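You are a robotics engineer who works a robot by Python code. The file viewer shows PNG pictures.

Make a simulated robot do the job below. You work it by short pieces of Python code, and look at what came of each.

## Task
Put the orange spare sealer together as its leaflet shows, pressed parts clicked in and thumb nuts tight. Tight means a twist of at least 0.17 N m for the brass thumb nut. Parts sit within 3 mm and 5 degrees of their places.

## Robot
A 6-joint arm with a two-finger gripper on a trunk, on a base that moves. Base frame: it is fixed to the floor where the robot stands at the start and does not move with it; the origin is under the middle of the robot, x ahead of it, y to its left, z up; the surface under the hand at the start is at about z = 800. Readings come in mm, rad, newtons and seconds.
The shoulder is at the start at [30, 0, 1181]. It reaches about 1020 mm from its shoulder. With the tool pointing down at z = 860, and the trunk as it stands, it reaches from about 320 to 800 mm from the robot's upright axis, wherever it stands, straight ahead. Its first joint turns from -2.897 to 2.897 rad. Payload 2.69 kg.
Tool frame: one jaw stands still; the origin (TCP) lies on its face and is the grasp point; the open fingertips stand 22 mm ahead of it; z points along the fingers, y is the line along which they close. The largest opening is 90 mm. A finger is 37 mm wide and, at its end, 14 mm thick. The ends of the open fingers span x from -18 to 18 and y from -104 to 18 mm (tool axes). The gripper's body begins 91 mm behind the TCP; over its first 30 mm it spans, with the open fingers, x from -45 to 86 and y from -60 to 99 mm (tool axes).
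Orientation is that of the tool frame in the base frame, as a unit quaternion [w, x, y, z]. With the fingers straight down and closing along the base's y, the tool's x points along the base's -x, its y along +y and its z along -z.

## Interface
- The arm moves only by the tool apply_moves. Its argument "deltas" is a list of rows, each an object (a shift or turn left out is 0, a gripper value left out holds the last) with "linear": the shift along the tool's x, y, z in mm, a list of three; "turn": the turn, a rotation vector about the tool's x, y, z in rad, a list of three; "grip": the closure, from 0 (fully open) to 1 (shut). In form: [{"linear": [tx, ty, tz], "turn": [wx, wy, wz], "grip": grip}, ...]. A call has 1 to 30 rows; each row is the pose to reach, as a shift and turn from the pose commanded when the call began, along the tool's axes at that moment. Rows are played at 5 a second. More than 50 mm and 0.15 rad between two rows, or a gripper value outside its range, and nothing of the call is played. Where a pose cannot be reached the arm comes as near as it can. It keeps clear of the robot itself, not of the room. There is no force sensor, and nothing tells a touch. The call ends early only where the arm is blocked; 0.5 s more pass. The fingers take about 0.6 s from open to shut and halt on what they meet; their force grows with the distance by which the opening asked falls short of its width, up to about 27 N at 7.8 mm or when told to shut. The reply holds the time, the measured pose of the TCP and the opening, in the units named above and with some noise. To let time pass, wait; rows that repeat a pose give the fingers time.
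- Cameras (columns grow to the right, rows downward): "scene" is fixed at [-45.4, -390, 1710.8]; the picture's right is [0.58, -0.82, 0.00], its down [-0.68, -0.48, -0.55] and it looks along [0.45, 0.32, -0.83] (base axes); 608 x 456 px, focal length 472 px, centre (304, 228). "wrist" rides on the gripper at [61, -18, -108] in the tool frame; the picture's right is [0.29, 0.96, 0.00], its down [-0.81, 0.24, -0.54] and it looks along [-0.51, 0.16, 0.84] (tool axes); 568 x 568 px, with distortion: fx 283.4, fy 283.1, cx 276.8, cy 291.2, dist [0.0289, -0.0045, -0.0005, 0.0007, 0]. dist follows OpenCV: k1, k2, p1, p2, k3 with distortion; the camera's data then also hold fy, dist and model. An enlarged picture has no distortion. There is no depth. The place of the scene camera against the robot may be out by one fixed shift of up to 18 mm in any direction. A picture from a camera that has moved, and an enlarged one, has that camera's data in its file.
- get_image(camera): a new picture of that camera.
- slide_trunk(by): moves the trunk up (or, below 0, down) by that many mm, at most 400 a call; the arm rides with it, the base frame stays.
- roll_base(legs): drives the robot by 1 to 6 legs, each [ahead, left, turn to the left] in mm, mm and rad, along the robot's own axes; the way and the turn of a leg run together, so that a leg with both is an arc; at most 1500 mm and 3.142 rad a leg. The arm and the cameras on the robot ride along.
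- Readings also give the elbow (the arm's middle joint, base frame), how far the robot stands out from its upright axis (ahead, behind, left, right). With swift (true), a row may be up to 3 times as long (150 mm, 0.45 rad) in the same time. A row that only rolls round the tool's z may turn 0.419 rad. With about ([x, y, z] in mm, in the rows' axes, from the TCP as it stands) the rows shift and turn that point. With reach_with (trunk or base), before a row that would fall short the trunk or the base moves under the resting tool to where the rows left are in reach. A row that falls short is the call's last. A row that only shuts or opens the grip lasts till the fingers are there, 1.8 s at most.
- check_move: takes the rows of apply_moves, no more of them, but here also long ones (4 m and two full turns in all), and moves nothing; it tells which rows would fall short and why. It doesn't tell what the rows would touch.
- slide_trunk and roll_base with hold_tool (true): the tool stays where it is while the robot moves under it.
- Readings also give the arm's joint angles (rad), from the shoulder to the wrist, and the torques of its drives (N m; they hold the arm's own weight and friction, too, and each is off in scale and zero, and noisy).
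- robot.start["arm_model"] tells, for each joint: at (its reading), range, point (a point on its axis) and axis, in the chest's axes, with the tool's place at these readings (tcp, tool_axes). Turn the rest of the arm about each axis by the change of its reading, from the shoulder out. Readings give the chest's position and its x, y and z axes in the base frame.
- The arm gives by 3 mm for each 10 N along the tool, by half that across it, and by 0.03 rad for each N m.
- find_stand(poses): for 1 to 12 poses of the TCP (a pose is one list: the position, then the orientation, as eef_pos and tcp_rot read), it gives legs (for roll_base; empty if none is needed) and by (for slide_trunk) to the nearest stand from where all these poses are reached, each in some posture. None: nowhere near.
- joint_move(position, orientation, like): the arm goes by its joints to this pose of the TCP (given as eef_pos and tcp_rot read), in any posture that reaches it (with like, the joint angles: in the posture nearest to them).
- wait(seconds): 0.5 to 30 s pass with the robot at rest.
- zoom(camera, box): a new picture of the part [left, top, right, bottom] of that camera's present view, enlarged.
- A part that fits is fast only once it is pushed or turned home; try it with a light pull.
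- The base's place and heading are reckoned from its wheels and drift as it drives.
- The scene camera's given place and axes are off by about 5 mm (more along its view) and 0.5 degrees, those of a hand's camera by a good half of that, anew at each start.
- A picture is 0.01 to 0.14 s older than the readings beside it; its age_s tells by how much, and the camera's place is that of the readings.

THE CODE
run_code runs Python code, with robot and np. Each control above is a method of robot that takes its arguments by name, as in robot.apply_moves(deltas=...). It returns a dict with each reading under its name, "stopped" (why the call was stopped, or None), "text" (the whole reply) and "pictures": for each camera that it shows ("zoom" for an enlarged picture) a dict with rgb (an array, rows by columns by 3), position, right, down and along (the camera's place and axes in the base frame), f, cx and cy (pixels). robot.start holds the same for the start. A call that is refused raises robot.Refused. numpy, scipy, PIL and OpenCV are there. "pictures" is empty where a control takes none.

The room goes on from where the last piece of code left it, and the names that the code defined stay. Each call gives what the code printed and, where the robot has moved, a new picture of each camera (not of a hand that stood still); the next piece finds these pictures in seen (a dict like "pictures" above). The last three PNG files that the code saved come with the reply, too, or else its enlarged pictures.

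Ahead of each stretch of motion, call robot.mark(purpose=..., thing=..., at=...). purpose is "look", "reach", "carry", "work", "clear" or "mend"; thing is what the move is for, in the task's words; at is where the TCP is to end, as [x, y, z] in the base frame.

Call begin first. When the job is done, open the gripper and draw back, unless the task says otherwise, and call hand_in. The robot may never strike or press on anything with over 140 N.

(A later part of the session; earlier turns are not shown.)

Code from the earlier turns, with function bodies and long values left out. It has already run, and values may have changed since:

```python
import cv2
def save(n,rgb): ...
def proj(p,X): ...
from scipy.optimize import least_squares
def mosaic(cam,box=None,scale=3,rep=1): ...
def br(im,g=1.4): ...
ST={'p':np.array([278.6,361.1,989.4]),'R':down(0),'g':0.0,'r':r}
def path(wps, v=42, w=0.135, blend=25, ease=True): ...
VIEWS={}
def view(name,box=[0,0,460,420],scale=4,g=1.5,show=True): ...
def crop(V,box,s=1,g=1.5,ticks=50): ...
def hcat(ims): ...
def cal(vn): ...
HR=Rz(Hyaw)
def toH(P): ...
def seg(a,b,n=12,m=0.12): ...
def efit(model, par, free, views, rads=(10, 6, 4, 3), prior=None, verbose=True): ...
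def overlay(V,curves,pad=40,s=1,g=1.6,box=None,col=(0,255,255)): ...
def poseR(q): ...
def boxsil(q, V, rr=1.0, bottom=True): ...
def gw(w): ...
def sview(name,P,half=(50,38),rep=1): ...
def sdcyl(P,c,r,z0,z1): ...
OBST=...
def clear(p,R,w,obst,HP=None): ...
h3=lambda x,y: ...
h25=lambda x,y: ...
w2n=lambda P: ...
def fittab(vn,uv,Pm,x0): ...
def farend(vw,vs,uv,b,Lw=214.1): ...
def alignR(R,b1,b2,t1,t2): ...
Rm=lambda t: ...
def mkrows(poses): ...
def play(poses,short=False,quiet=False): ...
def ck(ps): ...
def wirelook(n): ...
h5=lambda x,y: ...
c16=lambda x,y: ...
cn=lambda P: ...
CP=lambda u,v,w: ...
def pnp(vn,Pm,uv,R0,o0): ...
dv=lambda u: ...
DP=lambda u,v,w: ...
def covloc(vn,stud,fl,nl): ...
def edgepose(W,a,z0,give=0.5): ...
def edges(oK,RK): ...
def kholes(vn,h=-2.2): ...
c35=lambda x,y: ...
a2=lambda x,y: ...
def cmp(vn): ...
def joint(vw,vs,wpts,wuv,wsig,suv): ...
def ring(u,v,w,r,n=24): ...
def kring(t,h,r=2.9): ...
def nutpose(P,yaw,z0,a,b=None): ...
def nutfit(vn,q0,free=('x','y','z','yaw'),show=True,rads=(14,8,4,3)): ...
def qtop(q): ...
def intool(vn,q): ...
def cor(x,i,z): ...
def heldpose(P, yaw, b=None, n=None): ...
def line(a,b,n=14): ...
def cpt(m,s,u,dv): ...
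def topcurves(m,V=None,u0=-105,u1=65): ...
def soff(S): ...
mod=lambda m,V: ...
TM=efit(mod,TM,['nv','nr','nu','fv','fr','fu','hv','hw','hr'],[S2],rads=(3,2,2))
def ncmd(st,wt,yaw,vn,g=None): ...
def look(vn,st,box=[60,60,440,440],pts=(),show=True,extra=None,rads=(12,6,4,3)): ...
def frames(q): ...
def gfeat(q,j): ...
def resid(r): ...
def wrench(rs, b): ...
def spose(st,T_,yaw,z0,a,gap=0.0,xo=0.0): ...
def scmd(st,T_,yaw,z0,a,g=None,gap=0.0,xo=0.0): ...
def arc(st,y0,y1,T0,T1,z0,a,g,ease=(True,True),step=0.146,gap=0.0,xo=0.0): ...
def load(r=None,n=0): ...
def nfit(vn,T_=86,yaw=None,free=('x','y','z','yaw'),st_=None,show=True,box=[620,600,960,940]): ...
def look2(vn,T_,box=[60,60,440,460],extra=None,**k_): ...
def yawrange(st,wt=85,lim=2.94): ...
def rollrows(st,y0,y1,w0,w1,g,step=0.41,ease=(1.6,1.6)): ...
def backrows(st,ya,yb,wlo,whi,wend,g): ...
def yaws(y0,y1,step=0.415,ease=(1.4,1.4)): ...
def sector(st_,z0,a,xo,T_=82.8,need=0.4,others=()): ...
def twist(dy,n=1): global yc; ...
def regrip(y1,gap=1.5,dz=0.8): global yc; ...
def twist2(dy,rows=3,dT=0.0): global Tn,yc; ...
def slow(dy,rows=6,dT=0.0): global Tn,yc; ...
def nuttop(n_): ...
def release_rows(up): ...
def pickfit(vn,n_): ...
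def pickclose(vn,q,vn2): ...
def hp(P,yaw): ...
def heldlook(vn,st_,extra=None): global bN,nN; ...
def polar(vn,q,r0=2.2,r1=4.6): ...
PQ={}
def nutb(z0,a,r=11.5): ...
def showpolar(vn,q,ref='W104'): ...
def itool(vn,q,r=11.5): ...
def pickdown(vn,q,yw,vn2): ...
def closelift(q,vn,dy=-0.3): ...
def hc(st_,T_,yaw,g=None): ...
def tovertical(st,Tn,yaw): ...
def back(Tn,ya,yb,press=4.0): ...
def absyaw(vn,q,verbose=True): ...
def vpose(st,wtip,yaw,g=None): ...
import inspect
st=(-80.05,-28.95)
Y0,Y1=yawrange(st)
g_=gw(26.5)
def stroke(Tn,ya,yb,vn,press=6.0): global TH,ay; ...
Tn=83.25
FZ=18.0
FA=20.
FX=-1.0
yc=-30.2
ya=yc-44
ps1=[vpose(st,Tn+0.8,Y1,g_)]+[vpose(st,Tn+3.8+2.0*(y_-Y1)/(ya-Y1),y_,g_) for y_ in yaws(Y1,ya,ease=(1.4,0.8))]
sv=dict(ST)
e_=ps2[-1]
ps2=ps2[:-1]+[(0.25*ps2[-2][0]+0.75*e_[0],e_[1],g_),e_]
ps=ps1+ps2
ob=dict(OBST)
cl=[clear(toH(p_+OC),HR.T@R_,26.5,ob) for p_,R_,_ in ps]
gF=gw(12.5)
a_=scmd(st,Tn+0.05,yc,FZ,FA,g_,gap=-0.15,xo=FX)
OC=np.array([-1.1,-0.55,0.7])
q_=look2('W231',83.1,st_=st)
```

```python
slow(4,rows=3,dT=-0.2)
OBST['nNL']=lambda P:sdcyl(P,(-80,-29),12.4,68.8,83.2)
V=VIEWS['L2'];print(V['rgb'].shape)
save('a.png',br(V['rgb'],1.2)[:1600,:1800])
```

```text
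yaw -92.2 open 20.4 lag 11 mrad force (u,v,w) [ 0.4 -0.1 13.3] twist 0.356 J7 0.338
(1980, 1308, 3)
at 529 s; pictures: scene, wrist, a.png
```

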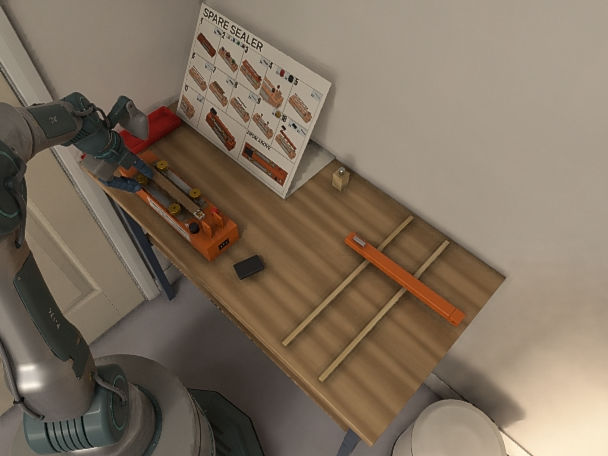

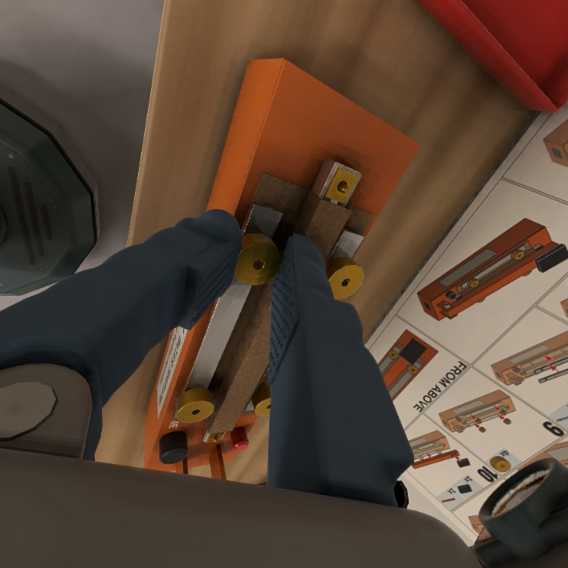

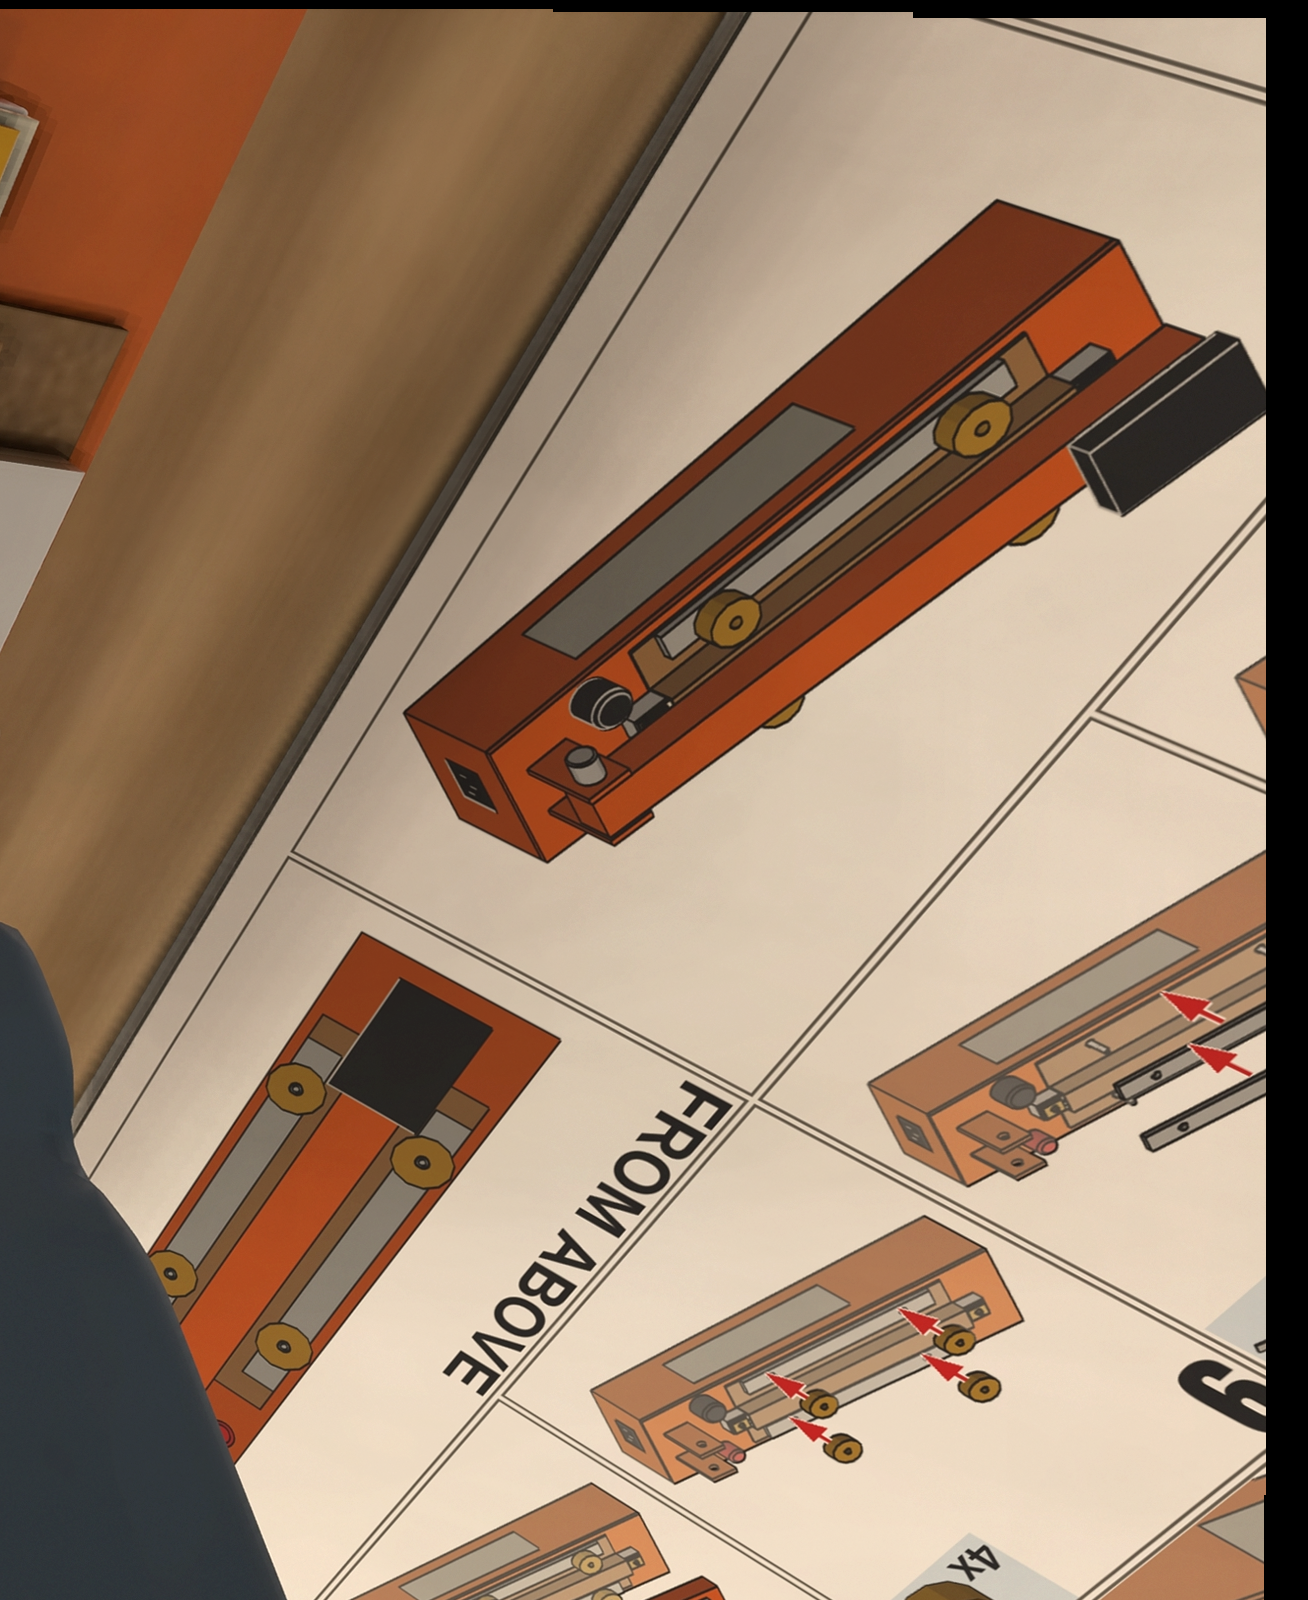

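```python
V=view('L3',box=[360,330,568,540],scale=6,show=False)
im=np.rot90(br(V['rgb'],1.3),2)
from PIL import Image
im=np.array(Image.fromarray(im).rotate(-35,resample=Image.BICUBIC,expand=True))
save('a.png',im[:1600,:1800])
VIEWS['S10']=mosaic('scene',[170,80,320,200],scale=6,rep=3)
save('b.png',cv2.resize(br(VIEWS['S10']['rgb'],1.1),None,fx=1.8,fy=1.8,interpolation=cv2.INTER_CUBIC))
print(sorted(VIEWS.keys()))
```

```text
['G3', 'L', 'L2', 'L3', 'N0', 'N1', 'N2', 'N3', 'N4', 'S0', 'S10', 'S101', 'S103', 'S104', 'S110', 'S124', 'S44', 'S48', 'S49', 'S50', 'S51', 'S52', 'S53', 'S54', 'S56', 'S57', 'S58', 'S59', 'S60', 'S61', 'S64', 'S65', 'S65L', 'S65R', 'S66L', 'S66R', 'S67L', 'S67R', 'S68L', 'S68R', 'S69', 'S70', 'S72', 'S73', 'S75', 'S79', 'S80', 'S82', 'S83', 'S84', 'S85', 'S86', 'S89', 'S90', 'S91', 'S92', 'S98', 'SnA', 'SnA2', 'SnB', 'SnC', 'SnD', 'Spad', 'T1', 'T2', 'W0', 'W1', 'W10', 'W100', 'W101', 'W102', 'W103', 'W104', 'W105', 'W106', 'W107', 'W108', 'W109', 'W11', 'W110', 'W111', 'W112', 'W113', 'W114', 'W115', 'W116', 'W117', 'W118', 'W119', 'W12', 'W120', 'W121', 'W122', 'W123', 'W124', 'W125', 'W126', 'W127', 'W128', 'W129', 'W13', 'W130', 'W131', 'W132', 'W133', 'W134', 'W135', 'W136', 'W137', 'W14', 'W15', 'W16', 'W17', 'W17f', 'W18', 'W19', 'W2', 'W20', 'W200', 'W201', 'W202', 'W203', 'W204', 'W205', 'W206', 'W207', 'W208', 'W209', 'W21', 'W210', 'W211', 'W212', 'W213', 'W214', 'W215', 'W216', 'W217', 'W218', 'W219', 'W22', 'W220', 'W221', 'W222', 'W223', 'W224', 'W225', 'W226', 'W227', 'W228', 'W229', 'W23', 'W230', 'W231', 'W24', 'W24z', 'W25', 'W26', 'W27', 'W28', 'W29', 'W3', 'W30', 'W30b', 'W31', 'W32', 'W33', 'W34', 'W35', 'W35b', 'W36', 'W37', 'W38', 'W39', 'W4', 'W40', 'W41', 'W42', 'W43', 'W44', 'W45', 'W46', 'W47', 'W48', 'W48b', 'W49', 'W49z',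 'W4b', 'W5', 'W50', 'W51', 'W52', 'W54', 'W55', 'W56', 'W56z', 'W57', 'W57z', 'W58', 'W59', 'W6', 'W60', 'W61', 'W62', 'W63', 'W64', 'W65', 'W66', 'W67', 'W68', 'W7', 'W70', 'W71', 'W72', 'W73', 'W74', 'W76', 'W77', 'W78', 'W79', 'W8', 'W80', 'W81', 'W82', 'W84', 'W85', 'W86', 'W87', 'W88', 'W89', 'W89b', 'W9', 'W90', 'W91', 'W92', 'W93', 'W94', 'W95', 'W96', 'W97', 'W98', 'W99', 'Wpad', 'Wpad2', 'h_fuse', 'h_timer', 's1', 's2', 's3', 'sA', 'sD', 'sP', 'sW', 'tmpa', 'tmpb', 'tmpc']
at 529 s; pictures: a.png, b.png
```

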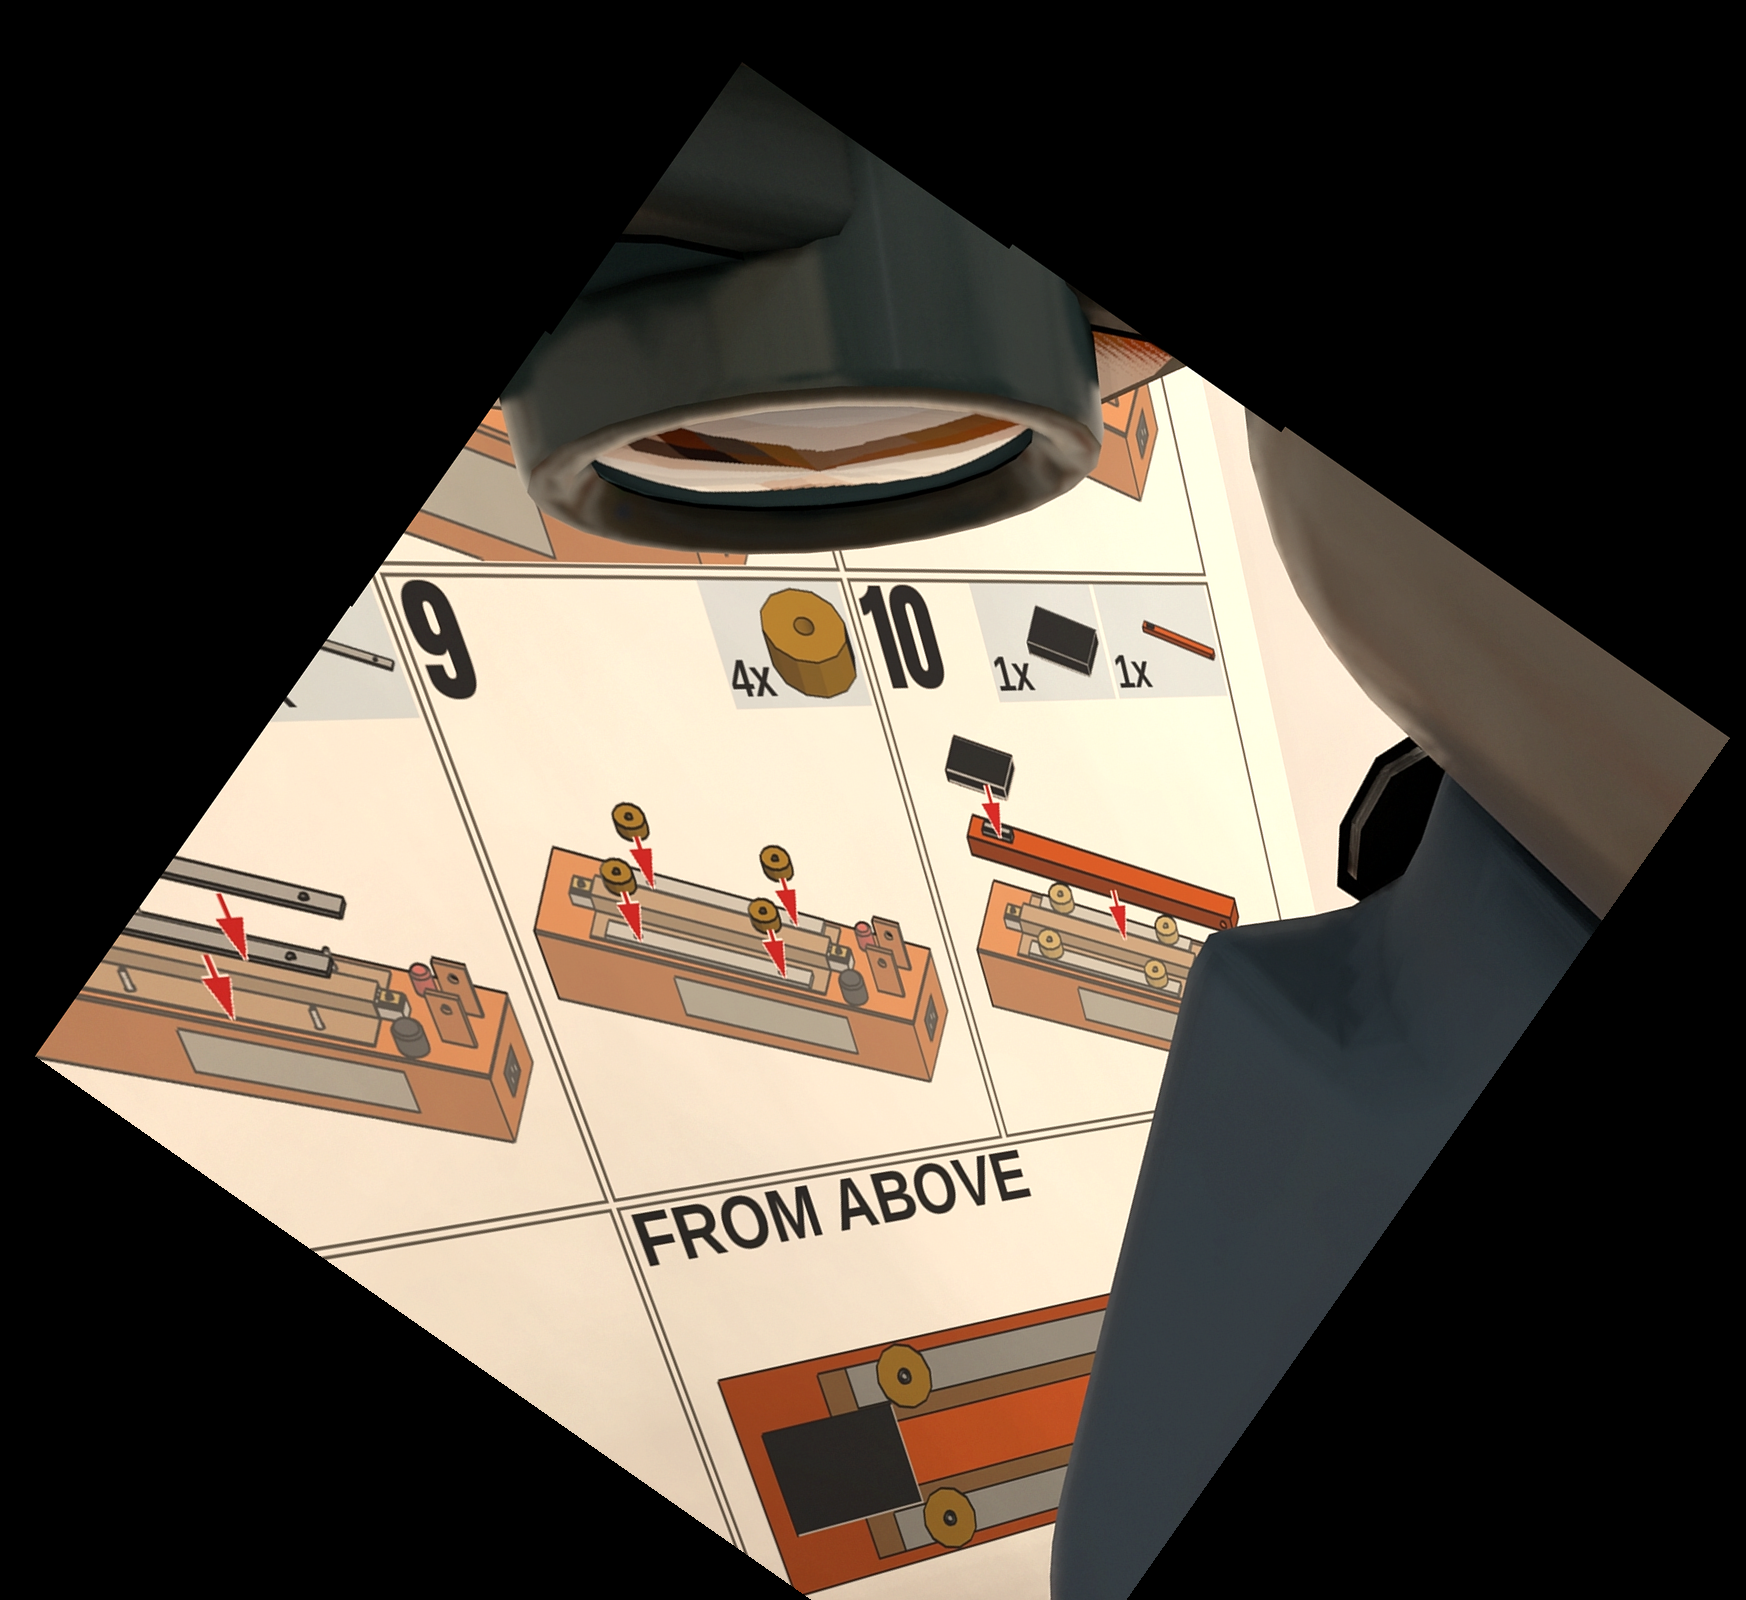

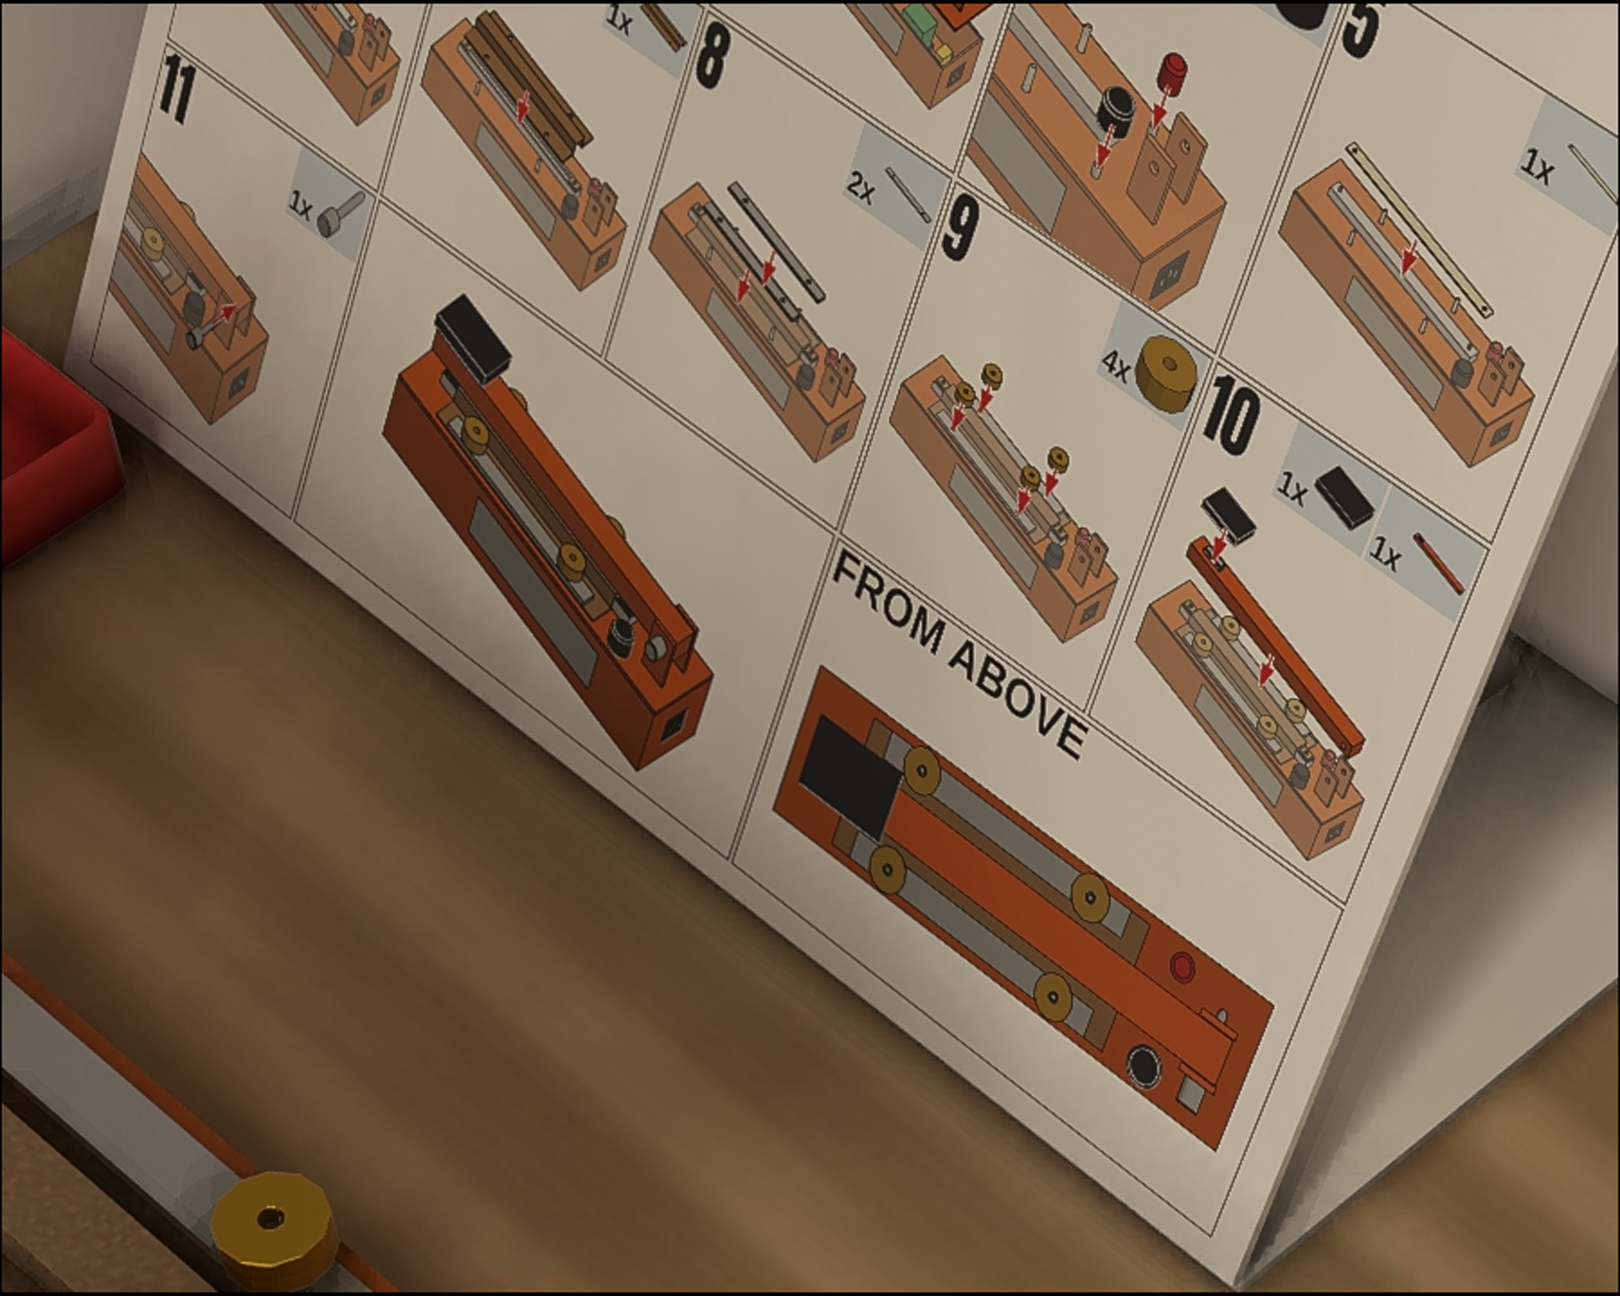

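```python
VIEWS['SL']=mosaic('scene',[335,220,475,335],scale=6,rep=3)
save('a.png',cv2.resize(br(VIEWS['SL']['rgb'],1.3),None,fx=2,fy=2,interpolation=cv2.INTER_CUBIC))
# which stored wrist views see the lever?
Pl=np.array([[472,-140,830],[472,-285,830],[472,-430,830]],float)
for vn in VIEWS:
    if vn[0] in 'WTNG' and 'cmd' in VIEWS[vn]:
        try:
            C=cal(vn);uv=proj(C,Pl);h,w=C['rgb'].shape[:2];o=np.array(C['position']) if 'position' in C else None
            ok=(uv[:,0]>0)&(uv[:,0]<w)&(uv[:,1]>0)&(uv[:,1]<h)&((Pl-o)@np.array(C['along'])>0)
            if ok.any(): print(vn,ok.astype(int),o.round(0),end=' | ')
        except Exception as e: print(vn,'err',e)
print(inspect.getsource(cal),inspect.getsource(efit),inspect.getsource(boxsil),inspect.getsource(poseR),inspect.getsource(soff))
```

```text
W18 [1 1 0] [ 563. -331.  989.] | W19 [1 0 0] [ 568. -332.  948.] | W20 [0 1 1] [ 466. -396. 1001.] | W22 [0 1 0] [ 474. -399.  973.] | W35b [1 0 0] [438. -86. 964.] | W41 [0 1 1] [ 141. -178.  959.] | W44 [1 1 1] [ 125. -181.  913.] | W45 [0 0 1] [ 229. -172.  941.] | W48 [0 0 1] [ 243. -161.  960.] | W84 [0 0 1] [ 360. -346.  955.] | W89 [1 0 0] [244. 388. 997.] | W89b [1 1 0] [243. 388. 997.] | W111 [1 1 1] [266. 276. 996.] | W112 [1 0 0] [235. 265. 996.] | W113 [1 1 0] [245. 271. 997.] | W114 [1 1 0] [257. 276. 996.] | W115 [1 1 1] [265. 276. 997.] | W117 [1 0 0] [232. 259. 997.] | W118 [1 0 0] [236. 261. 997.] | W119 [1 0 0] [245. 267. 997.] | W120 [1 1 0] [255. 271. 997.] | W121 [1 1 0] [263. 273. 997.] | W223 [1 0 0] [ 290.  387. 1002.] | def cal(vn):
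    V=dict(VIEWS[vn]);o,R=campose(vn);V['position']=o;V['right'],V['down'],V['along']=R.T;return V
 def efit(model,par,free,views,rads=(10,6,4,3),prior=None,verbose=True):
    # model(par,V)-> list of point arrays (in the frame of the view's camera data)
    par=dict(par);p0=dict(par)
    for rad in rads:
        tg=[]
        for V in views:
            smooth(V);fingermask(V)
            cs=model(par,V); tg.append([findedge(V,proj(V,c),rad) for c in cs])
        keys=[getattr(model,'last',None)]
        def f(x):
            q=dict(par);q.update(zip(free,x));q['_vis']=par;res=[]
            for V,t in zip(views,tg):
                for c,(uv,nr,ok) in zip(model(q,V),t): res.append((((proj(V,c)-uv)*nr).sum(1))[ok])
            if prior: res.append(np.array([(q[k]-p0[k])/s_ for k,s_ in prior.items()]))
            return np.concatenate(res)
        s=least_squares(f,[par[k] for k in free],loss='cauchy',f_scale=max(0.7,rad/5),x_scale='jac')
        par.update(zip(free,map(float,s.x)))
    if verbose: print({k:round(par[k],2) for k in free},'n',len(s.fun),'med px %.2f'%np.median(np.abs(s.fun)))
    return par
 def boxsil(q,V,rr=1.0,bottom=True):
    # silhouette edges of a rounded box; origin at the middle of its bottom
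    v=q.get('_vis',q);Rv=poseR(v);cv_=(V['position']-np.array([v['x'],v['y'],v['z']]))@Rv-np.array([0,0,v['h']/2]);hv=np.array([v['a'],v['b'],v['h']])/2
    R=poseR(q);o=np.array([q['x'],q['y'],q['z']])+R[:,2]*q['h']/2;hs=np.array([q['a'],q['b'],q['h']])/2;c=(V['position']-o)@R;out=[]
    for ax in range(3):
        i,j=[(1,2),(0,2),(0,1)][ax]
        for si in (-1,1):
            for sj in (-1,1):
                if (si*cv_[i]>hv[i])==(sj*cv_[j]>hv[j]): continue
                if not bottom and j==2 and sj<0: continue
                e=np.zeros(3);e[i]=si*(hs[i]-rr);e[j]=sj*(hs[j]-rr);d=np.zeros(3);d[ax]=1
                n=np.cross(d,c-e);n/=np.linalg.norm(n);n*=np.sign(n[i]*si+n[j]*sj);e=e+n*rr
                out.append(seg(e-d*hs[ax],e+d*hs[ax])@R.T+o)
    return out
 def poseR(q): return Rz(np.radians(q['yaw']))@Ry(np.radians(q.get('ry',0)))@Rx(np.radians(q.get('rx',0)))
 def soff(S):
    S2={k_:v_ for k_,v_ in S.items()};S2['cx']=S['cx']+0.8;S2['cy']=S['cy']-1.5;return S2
at 529 s; pictures: a.png
```

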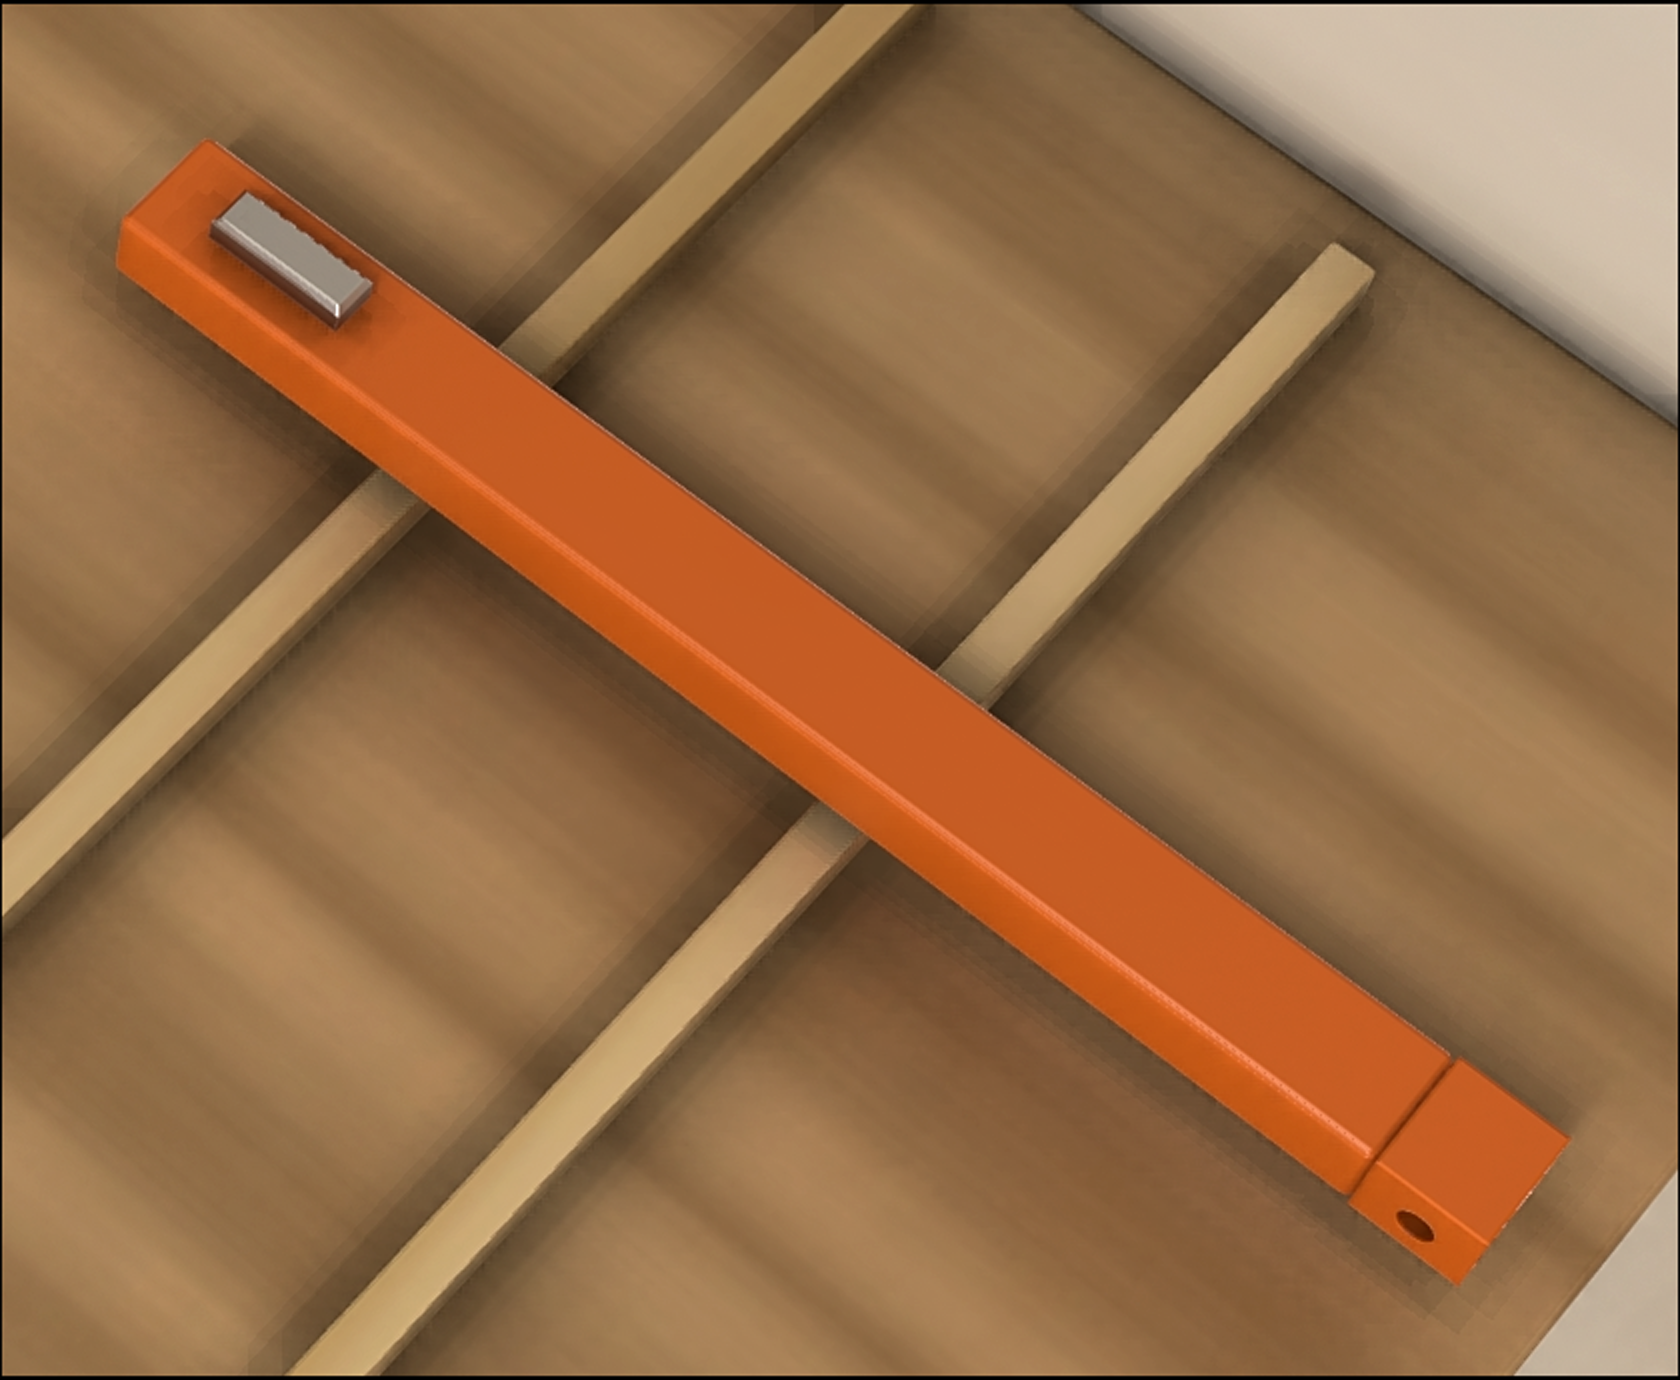

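```python
def around(vn,P,half=(300,250),s=1.0,g=1.4):
    C=cal(vn);c_=proj(C,np.array(P,float)[None])[0];h,w=C['rgb'].shape[:2]
    bx=[int(max(0,c_[0]-half[0])),int(max(0,c_[1]-half[1])),int(min(w,c_[0]+half[0])),int(min(h,c_[1]+half[1]))]
    print(vn,bx);return crop(C,bx,s,g)
save('a.png',hcat([around('W84',[455,-420,825],(300,300),1.4),around('W18',[490,-200,825],(450,420),1.0)]))
save('b.png',hcat([around('W44',[472,-285,825],(450,200),1.9)]))
save('c.png',hcat([around('W20',[465,-380,825],(500,400),1.0),around('W35b',[490,-150,825],(350,350),1.1)]))
```

```text
W84 [965, 615, 1380, 1215]
W18 [581, 577, 1481, 1200]
W44 [742, 931, 1642, 1331]
W20 [122, 0, 1122, 502]
W35b [0, 103, 442, 803]
at 529 s; pictures: a.png, b.png, c.png
```

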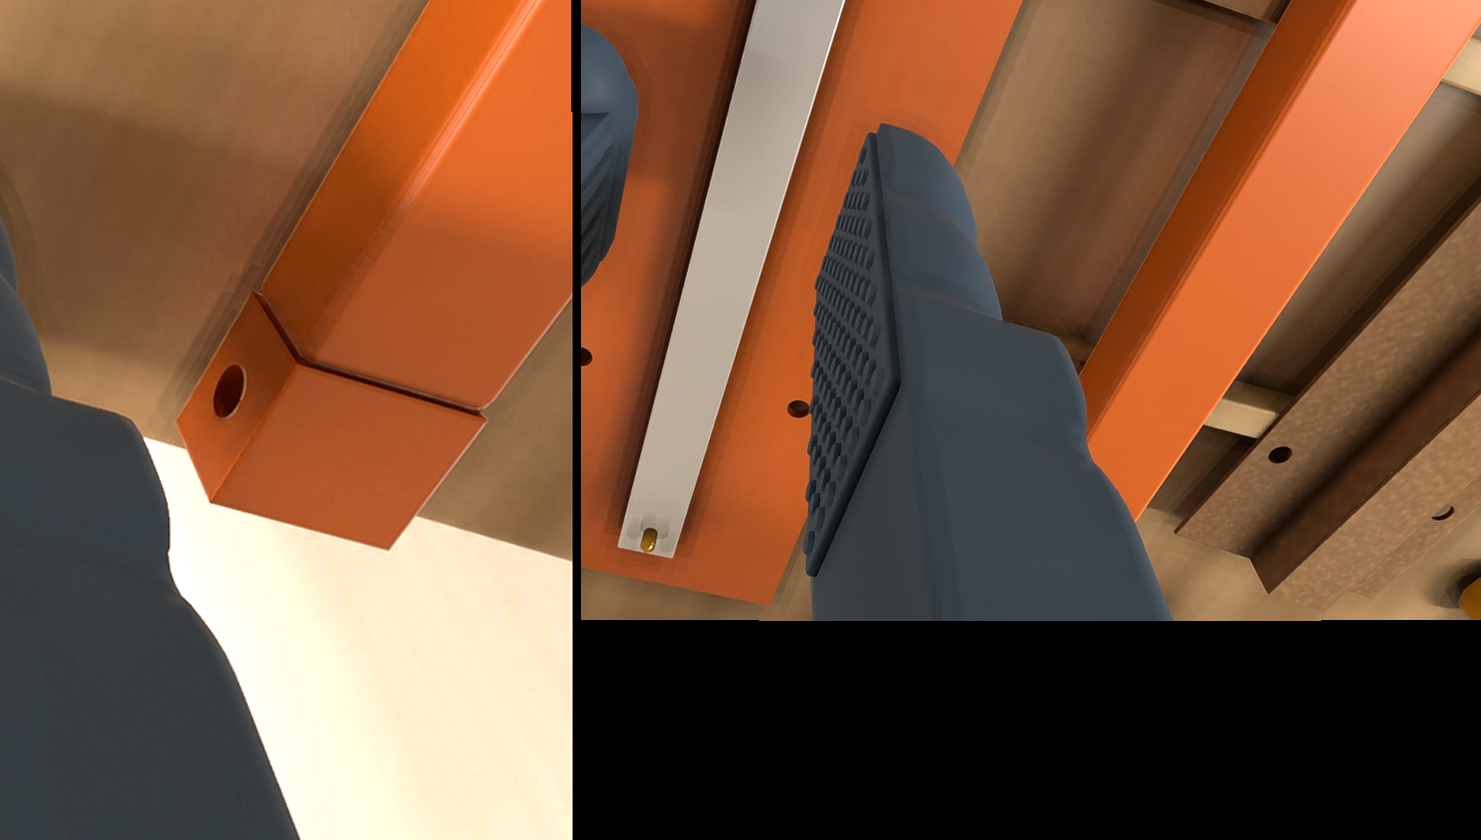

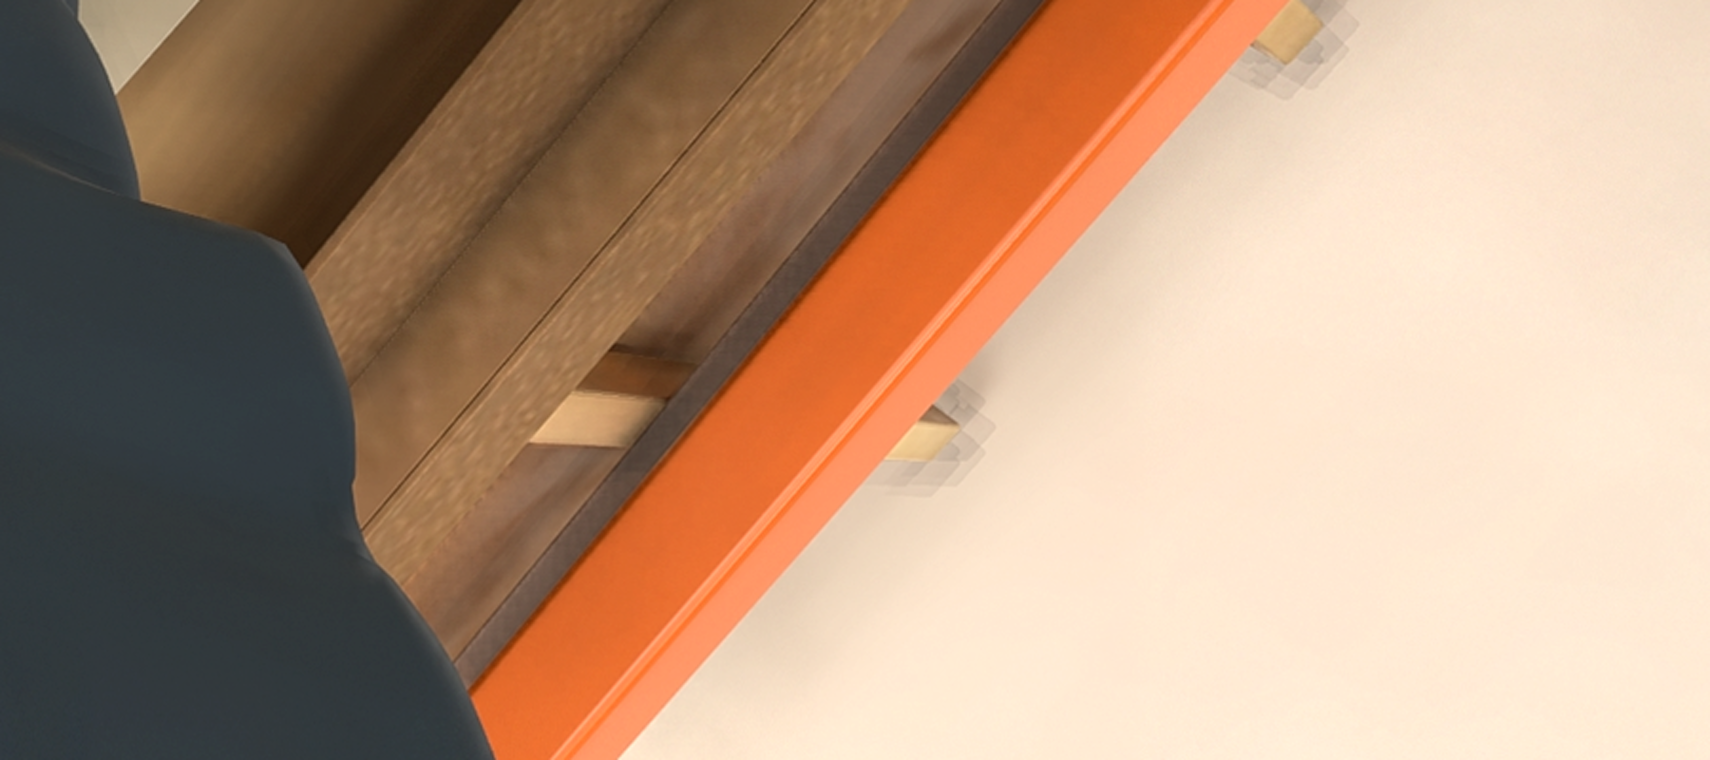

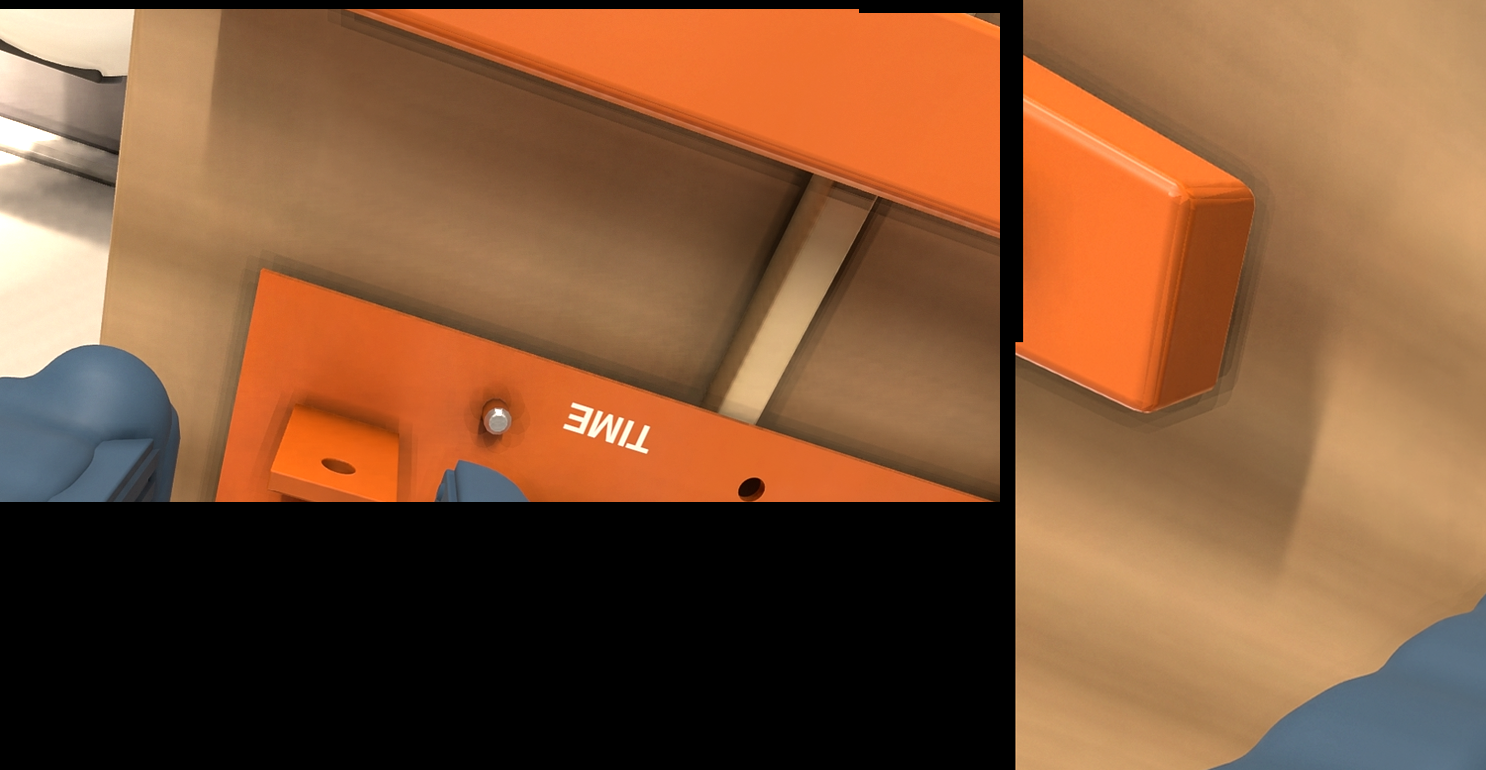

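```python
SLc=cal('SL');C84=cal('W84');C35=cal('W35b')
# lever frame: origin at the hinge hole's middle, x toward the hinge end (as the housing's u), y as v, z up
def LP(q,P): return np.array([q['x'],q['y'],q['z']])+np.array(P,float)@poseR(q).T
def obs(q):
    a,b,t,d=q['a'],q['b'],q['t'],q['d'];o=[]
    for P,uv in [((-a,b,t),(1458,1057)),((a,b,t),(1569,1137)),((a,-b,t),(1487,1243)),((-a,-b,t),(1375,1162)),((a,-b,-d),(1460,1285)),((-a,-b,-d),(1350,1203)),((0,-b,0),(1415,1226)),
                 ((-q['L']+.5,b-.5,t-.5),(210,139)),((-q['L']+.5,-b+.5,t-.5),(122,222)),((-q['L']+.5,-b+.5,-d+.5),(117,267)),
                 ((q['bu']-q['bl'],q['bw'],t+q['bh']),(245,191)),((q['bu']+q['bl'],q['bw'],t+q['bh']),(372,283)),((q['bu']+q['bl'],-q['bw'],t+q['bh']),(338,315)),((q['bu']-q['bl'],-q['bw'],t+q['bh']),(211,222)),((q['bu']+q['bl'],-q['bw'],t),(336,329))]:
        o.append(proj(SLc,LP(q,[P]))[0]-np.array(uv)/2)
    for P,uv in [((-a,-b,t),(297,362)),((-a,b,t),(487,417)),((a,b,t),(388,549)),((a,-b,t),(209,502)),((-a,-b,-d),(254,293)),((a,-b,-d),(177,421)),((0,-b,0),(230,391))]:
        o.append(0.7*(proj(C84,LP(q,[P])+[q['dx'],q['dy'],q['dz']])[0]-(np.array(uv)/1.4+[965,615])))
    return np.array(o)
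q0=dict(x=452,y=-425,z=825,yaw=-98,rx=0,ry=0,a=12,b=14,t=10,d=10,L=285,bu=-255,bl=15,bw=5,bh=7,dx=0,dy=0,dz=0)
fr=[k_ for k_ in q0 if k_ not in('rx','ry')]
def f(x):
    q=dict(q0);q.update(zip(fr,x));return np.r_[obs(q).ravel(),q['dx']/0.8,q['dy']/0.8,q['dz']/0.8]
s=least_squares(f,[q0[k_] for k_ in fr]);LV=dict(q0);LV.update(zip(fr,map(float,s.x)));print({k_:round(v_,2) for k_,v_ in LV.items()});print(obs(LV).round(1).tolist())
```

```text
{'x': 440.42, 'y': -421.0, 'z': 826.55, 'yaw': -96.93, 'rx': 0, 'ry': 0, 'a': 10.87, 'b': 12.87, 't': 9.64, 'd': 7.57, 'L': 283.78, 'bu': -254.47, 'bl': 14.78, 'bw': 4.67, 'bh': 5.46, 'dx': -0.1, 'dy': 0.05, 'dz': -0.05}
[[0.7, -0.2], [0.6, 0.7], [0.0, 1.1], [0.3, -0.3], [-1.0, -0.4], [-0.7, -0.8], [0.2, -0.3], [-0.5, -0.2], [1.0, -0.5], [-0.0, -0.0], [-0.3, -0.4], [-0.8, 0.2], [0.2, 0.3], [0.7, -0.2], [-0.5, 1.0], [0.3, 0.4], [-0.0, 0.3], [0.3, -0.4], [0.7, -0.6], [-0.7, -0.4], [-0.4, 0.9], [-0.3, -0.1]]
at 529 s; pictures: none, as the robot has not moved
```

```python
print(TM)
C=cal('W44');cur=[seg(LP(LV,[(u_,-12.9,-7.6)])[0],LP(LV,[(u_,-12.9,9.6)])[0]) for u_ in (0,-50,-100,-150,-200,-250,-284)]
h,w=C['rgb'].shape[:2];print(h,w)
save('a.png',overlay(C,cur,s=1.2,g=1.4,box=[600,300,w,h]))
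save('b.png',hcat([around('Wpad',[291,0,808],(330,330),1.3,2.2),around('Wpad2',[291,0,808],(330,330),1.3,2.2)]))
C=sview('Spad2',[291,0,808],half=(30,24),rep=3);save('c.png',cv2.resize(br(C['rgb'],2.2),None,fx=3,fy=3,interpolation=cv2.INTER_CUBIC))
```

```text
{'nv': -0.0595894122834807, 'nr': -0.23501544295961685, 'nu': 0.7937768004047475, 'fv': -0.9010534675385685, 'fr': -0.001436423134299569, 'fu': -0.5244595462759861, 'ct': 68.8, 'hv': 0.58172259412953, 'hw': 10.313426478189367, 'ht': 77.6, 'hr': 0.0851267318943468}
1680 1752
Wpad [154, 199, 814, 859]
Wpad2 [143, 176, 803, 836]
at 529 s; pictures: a.png, b.png, c.png
```

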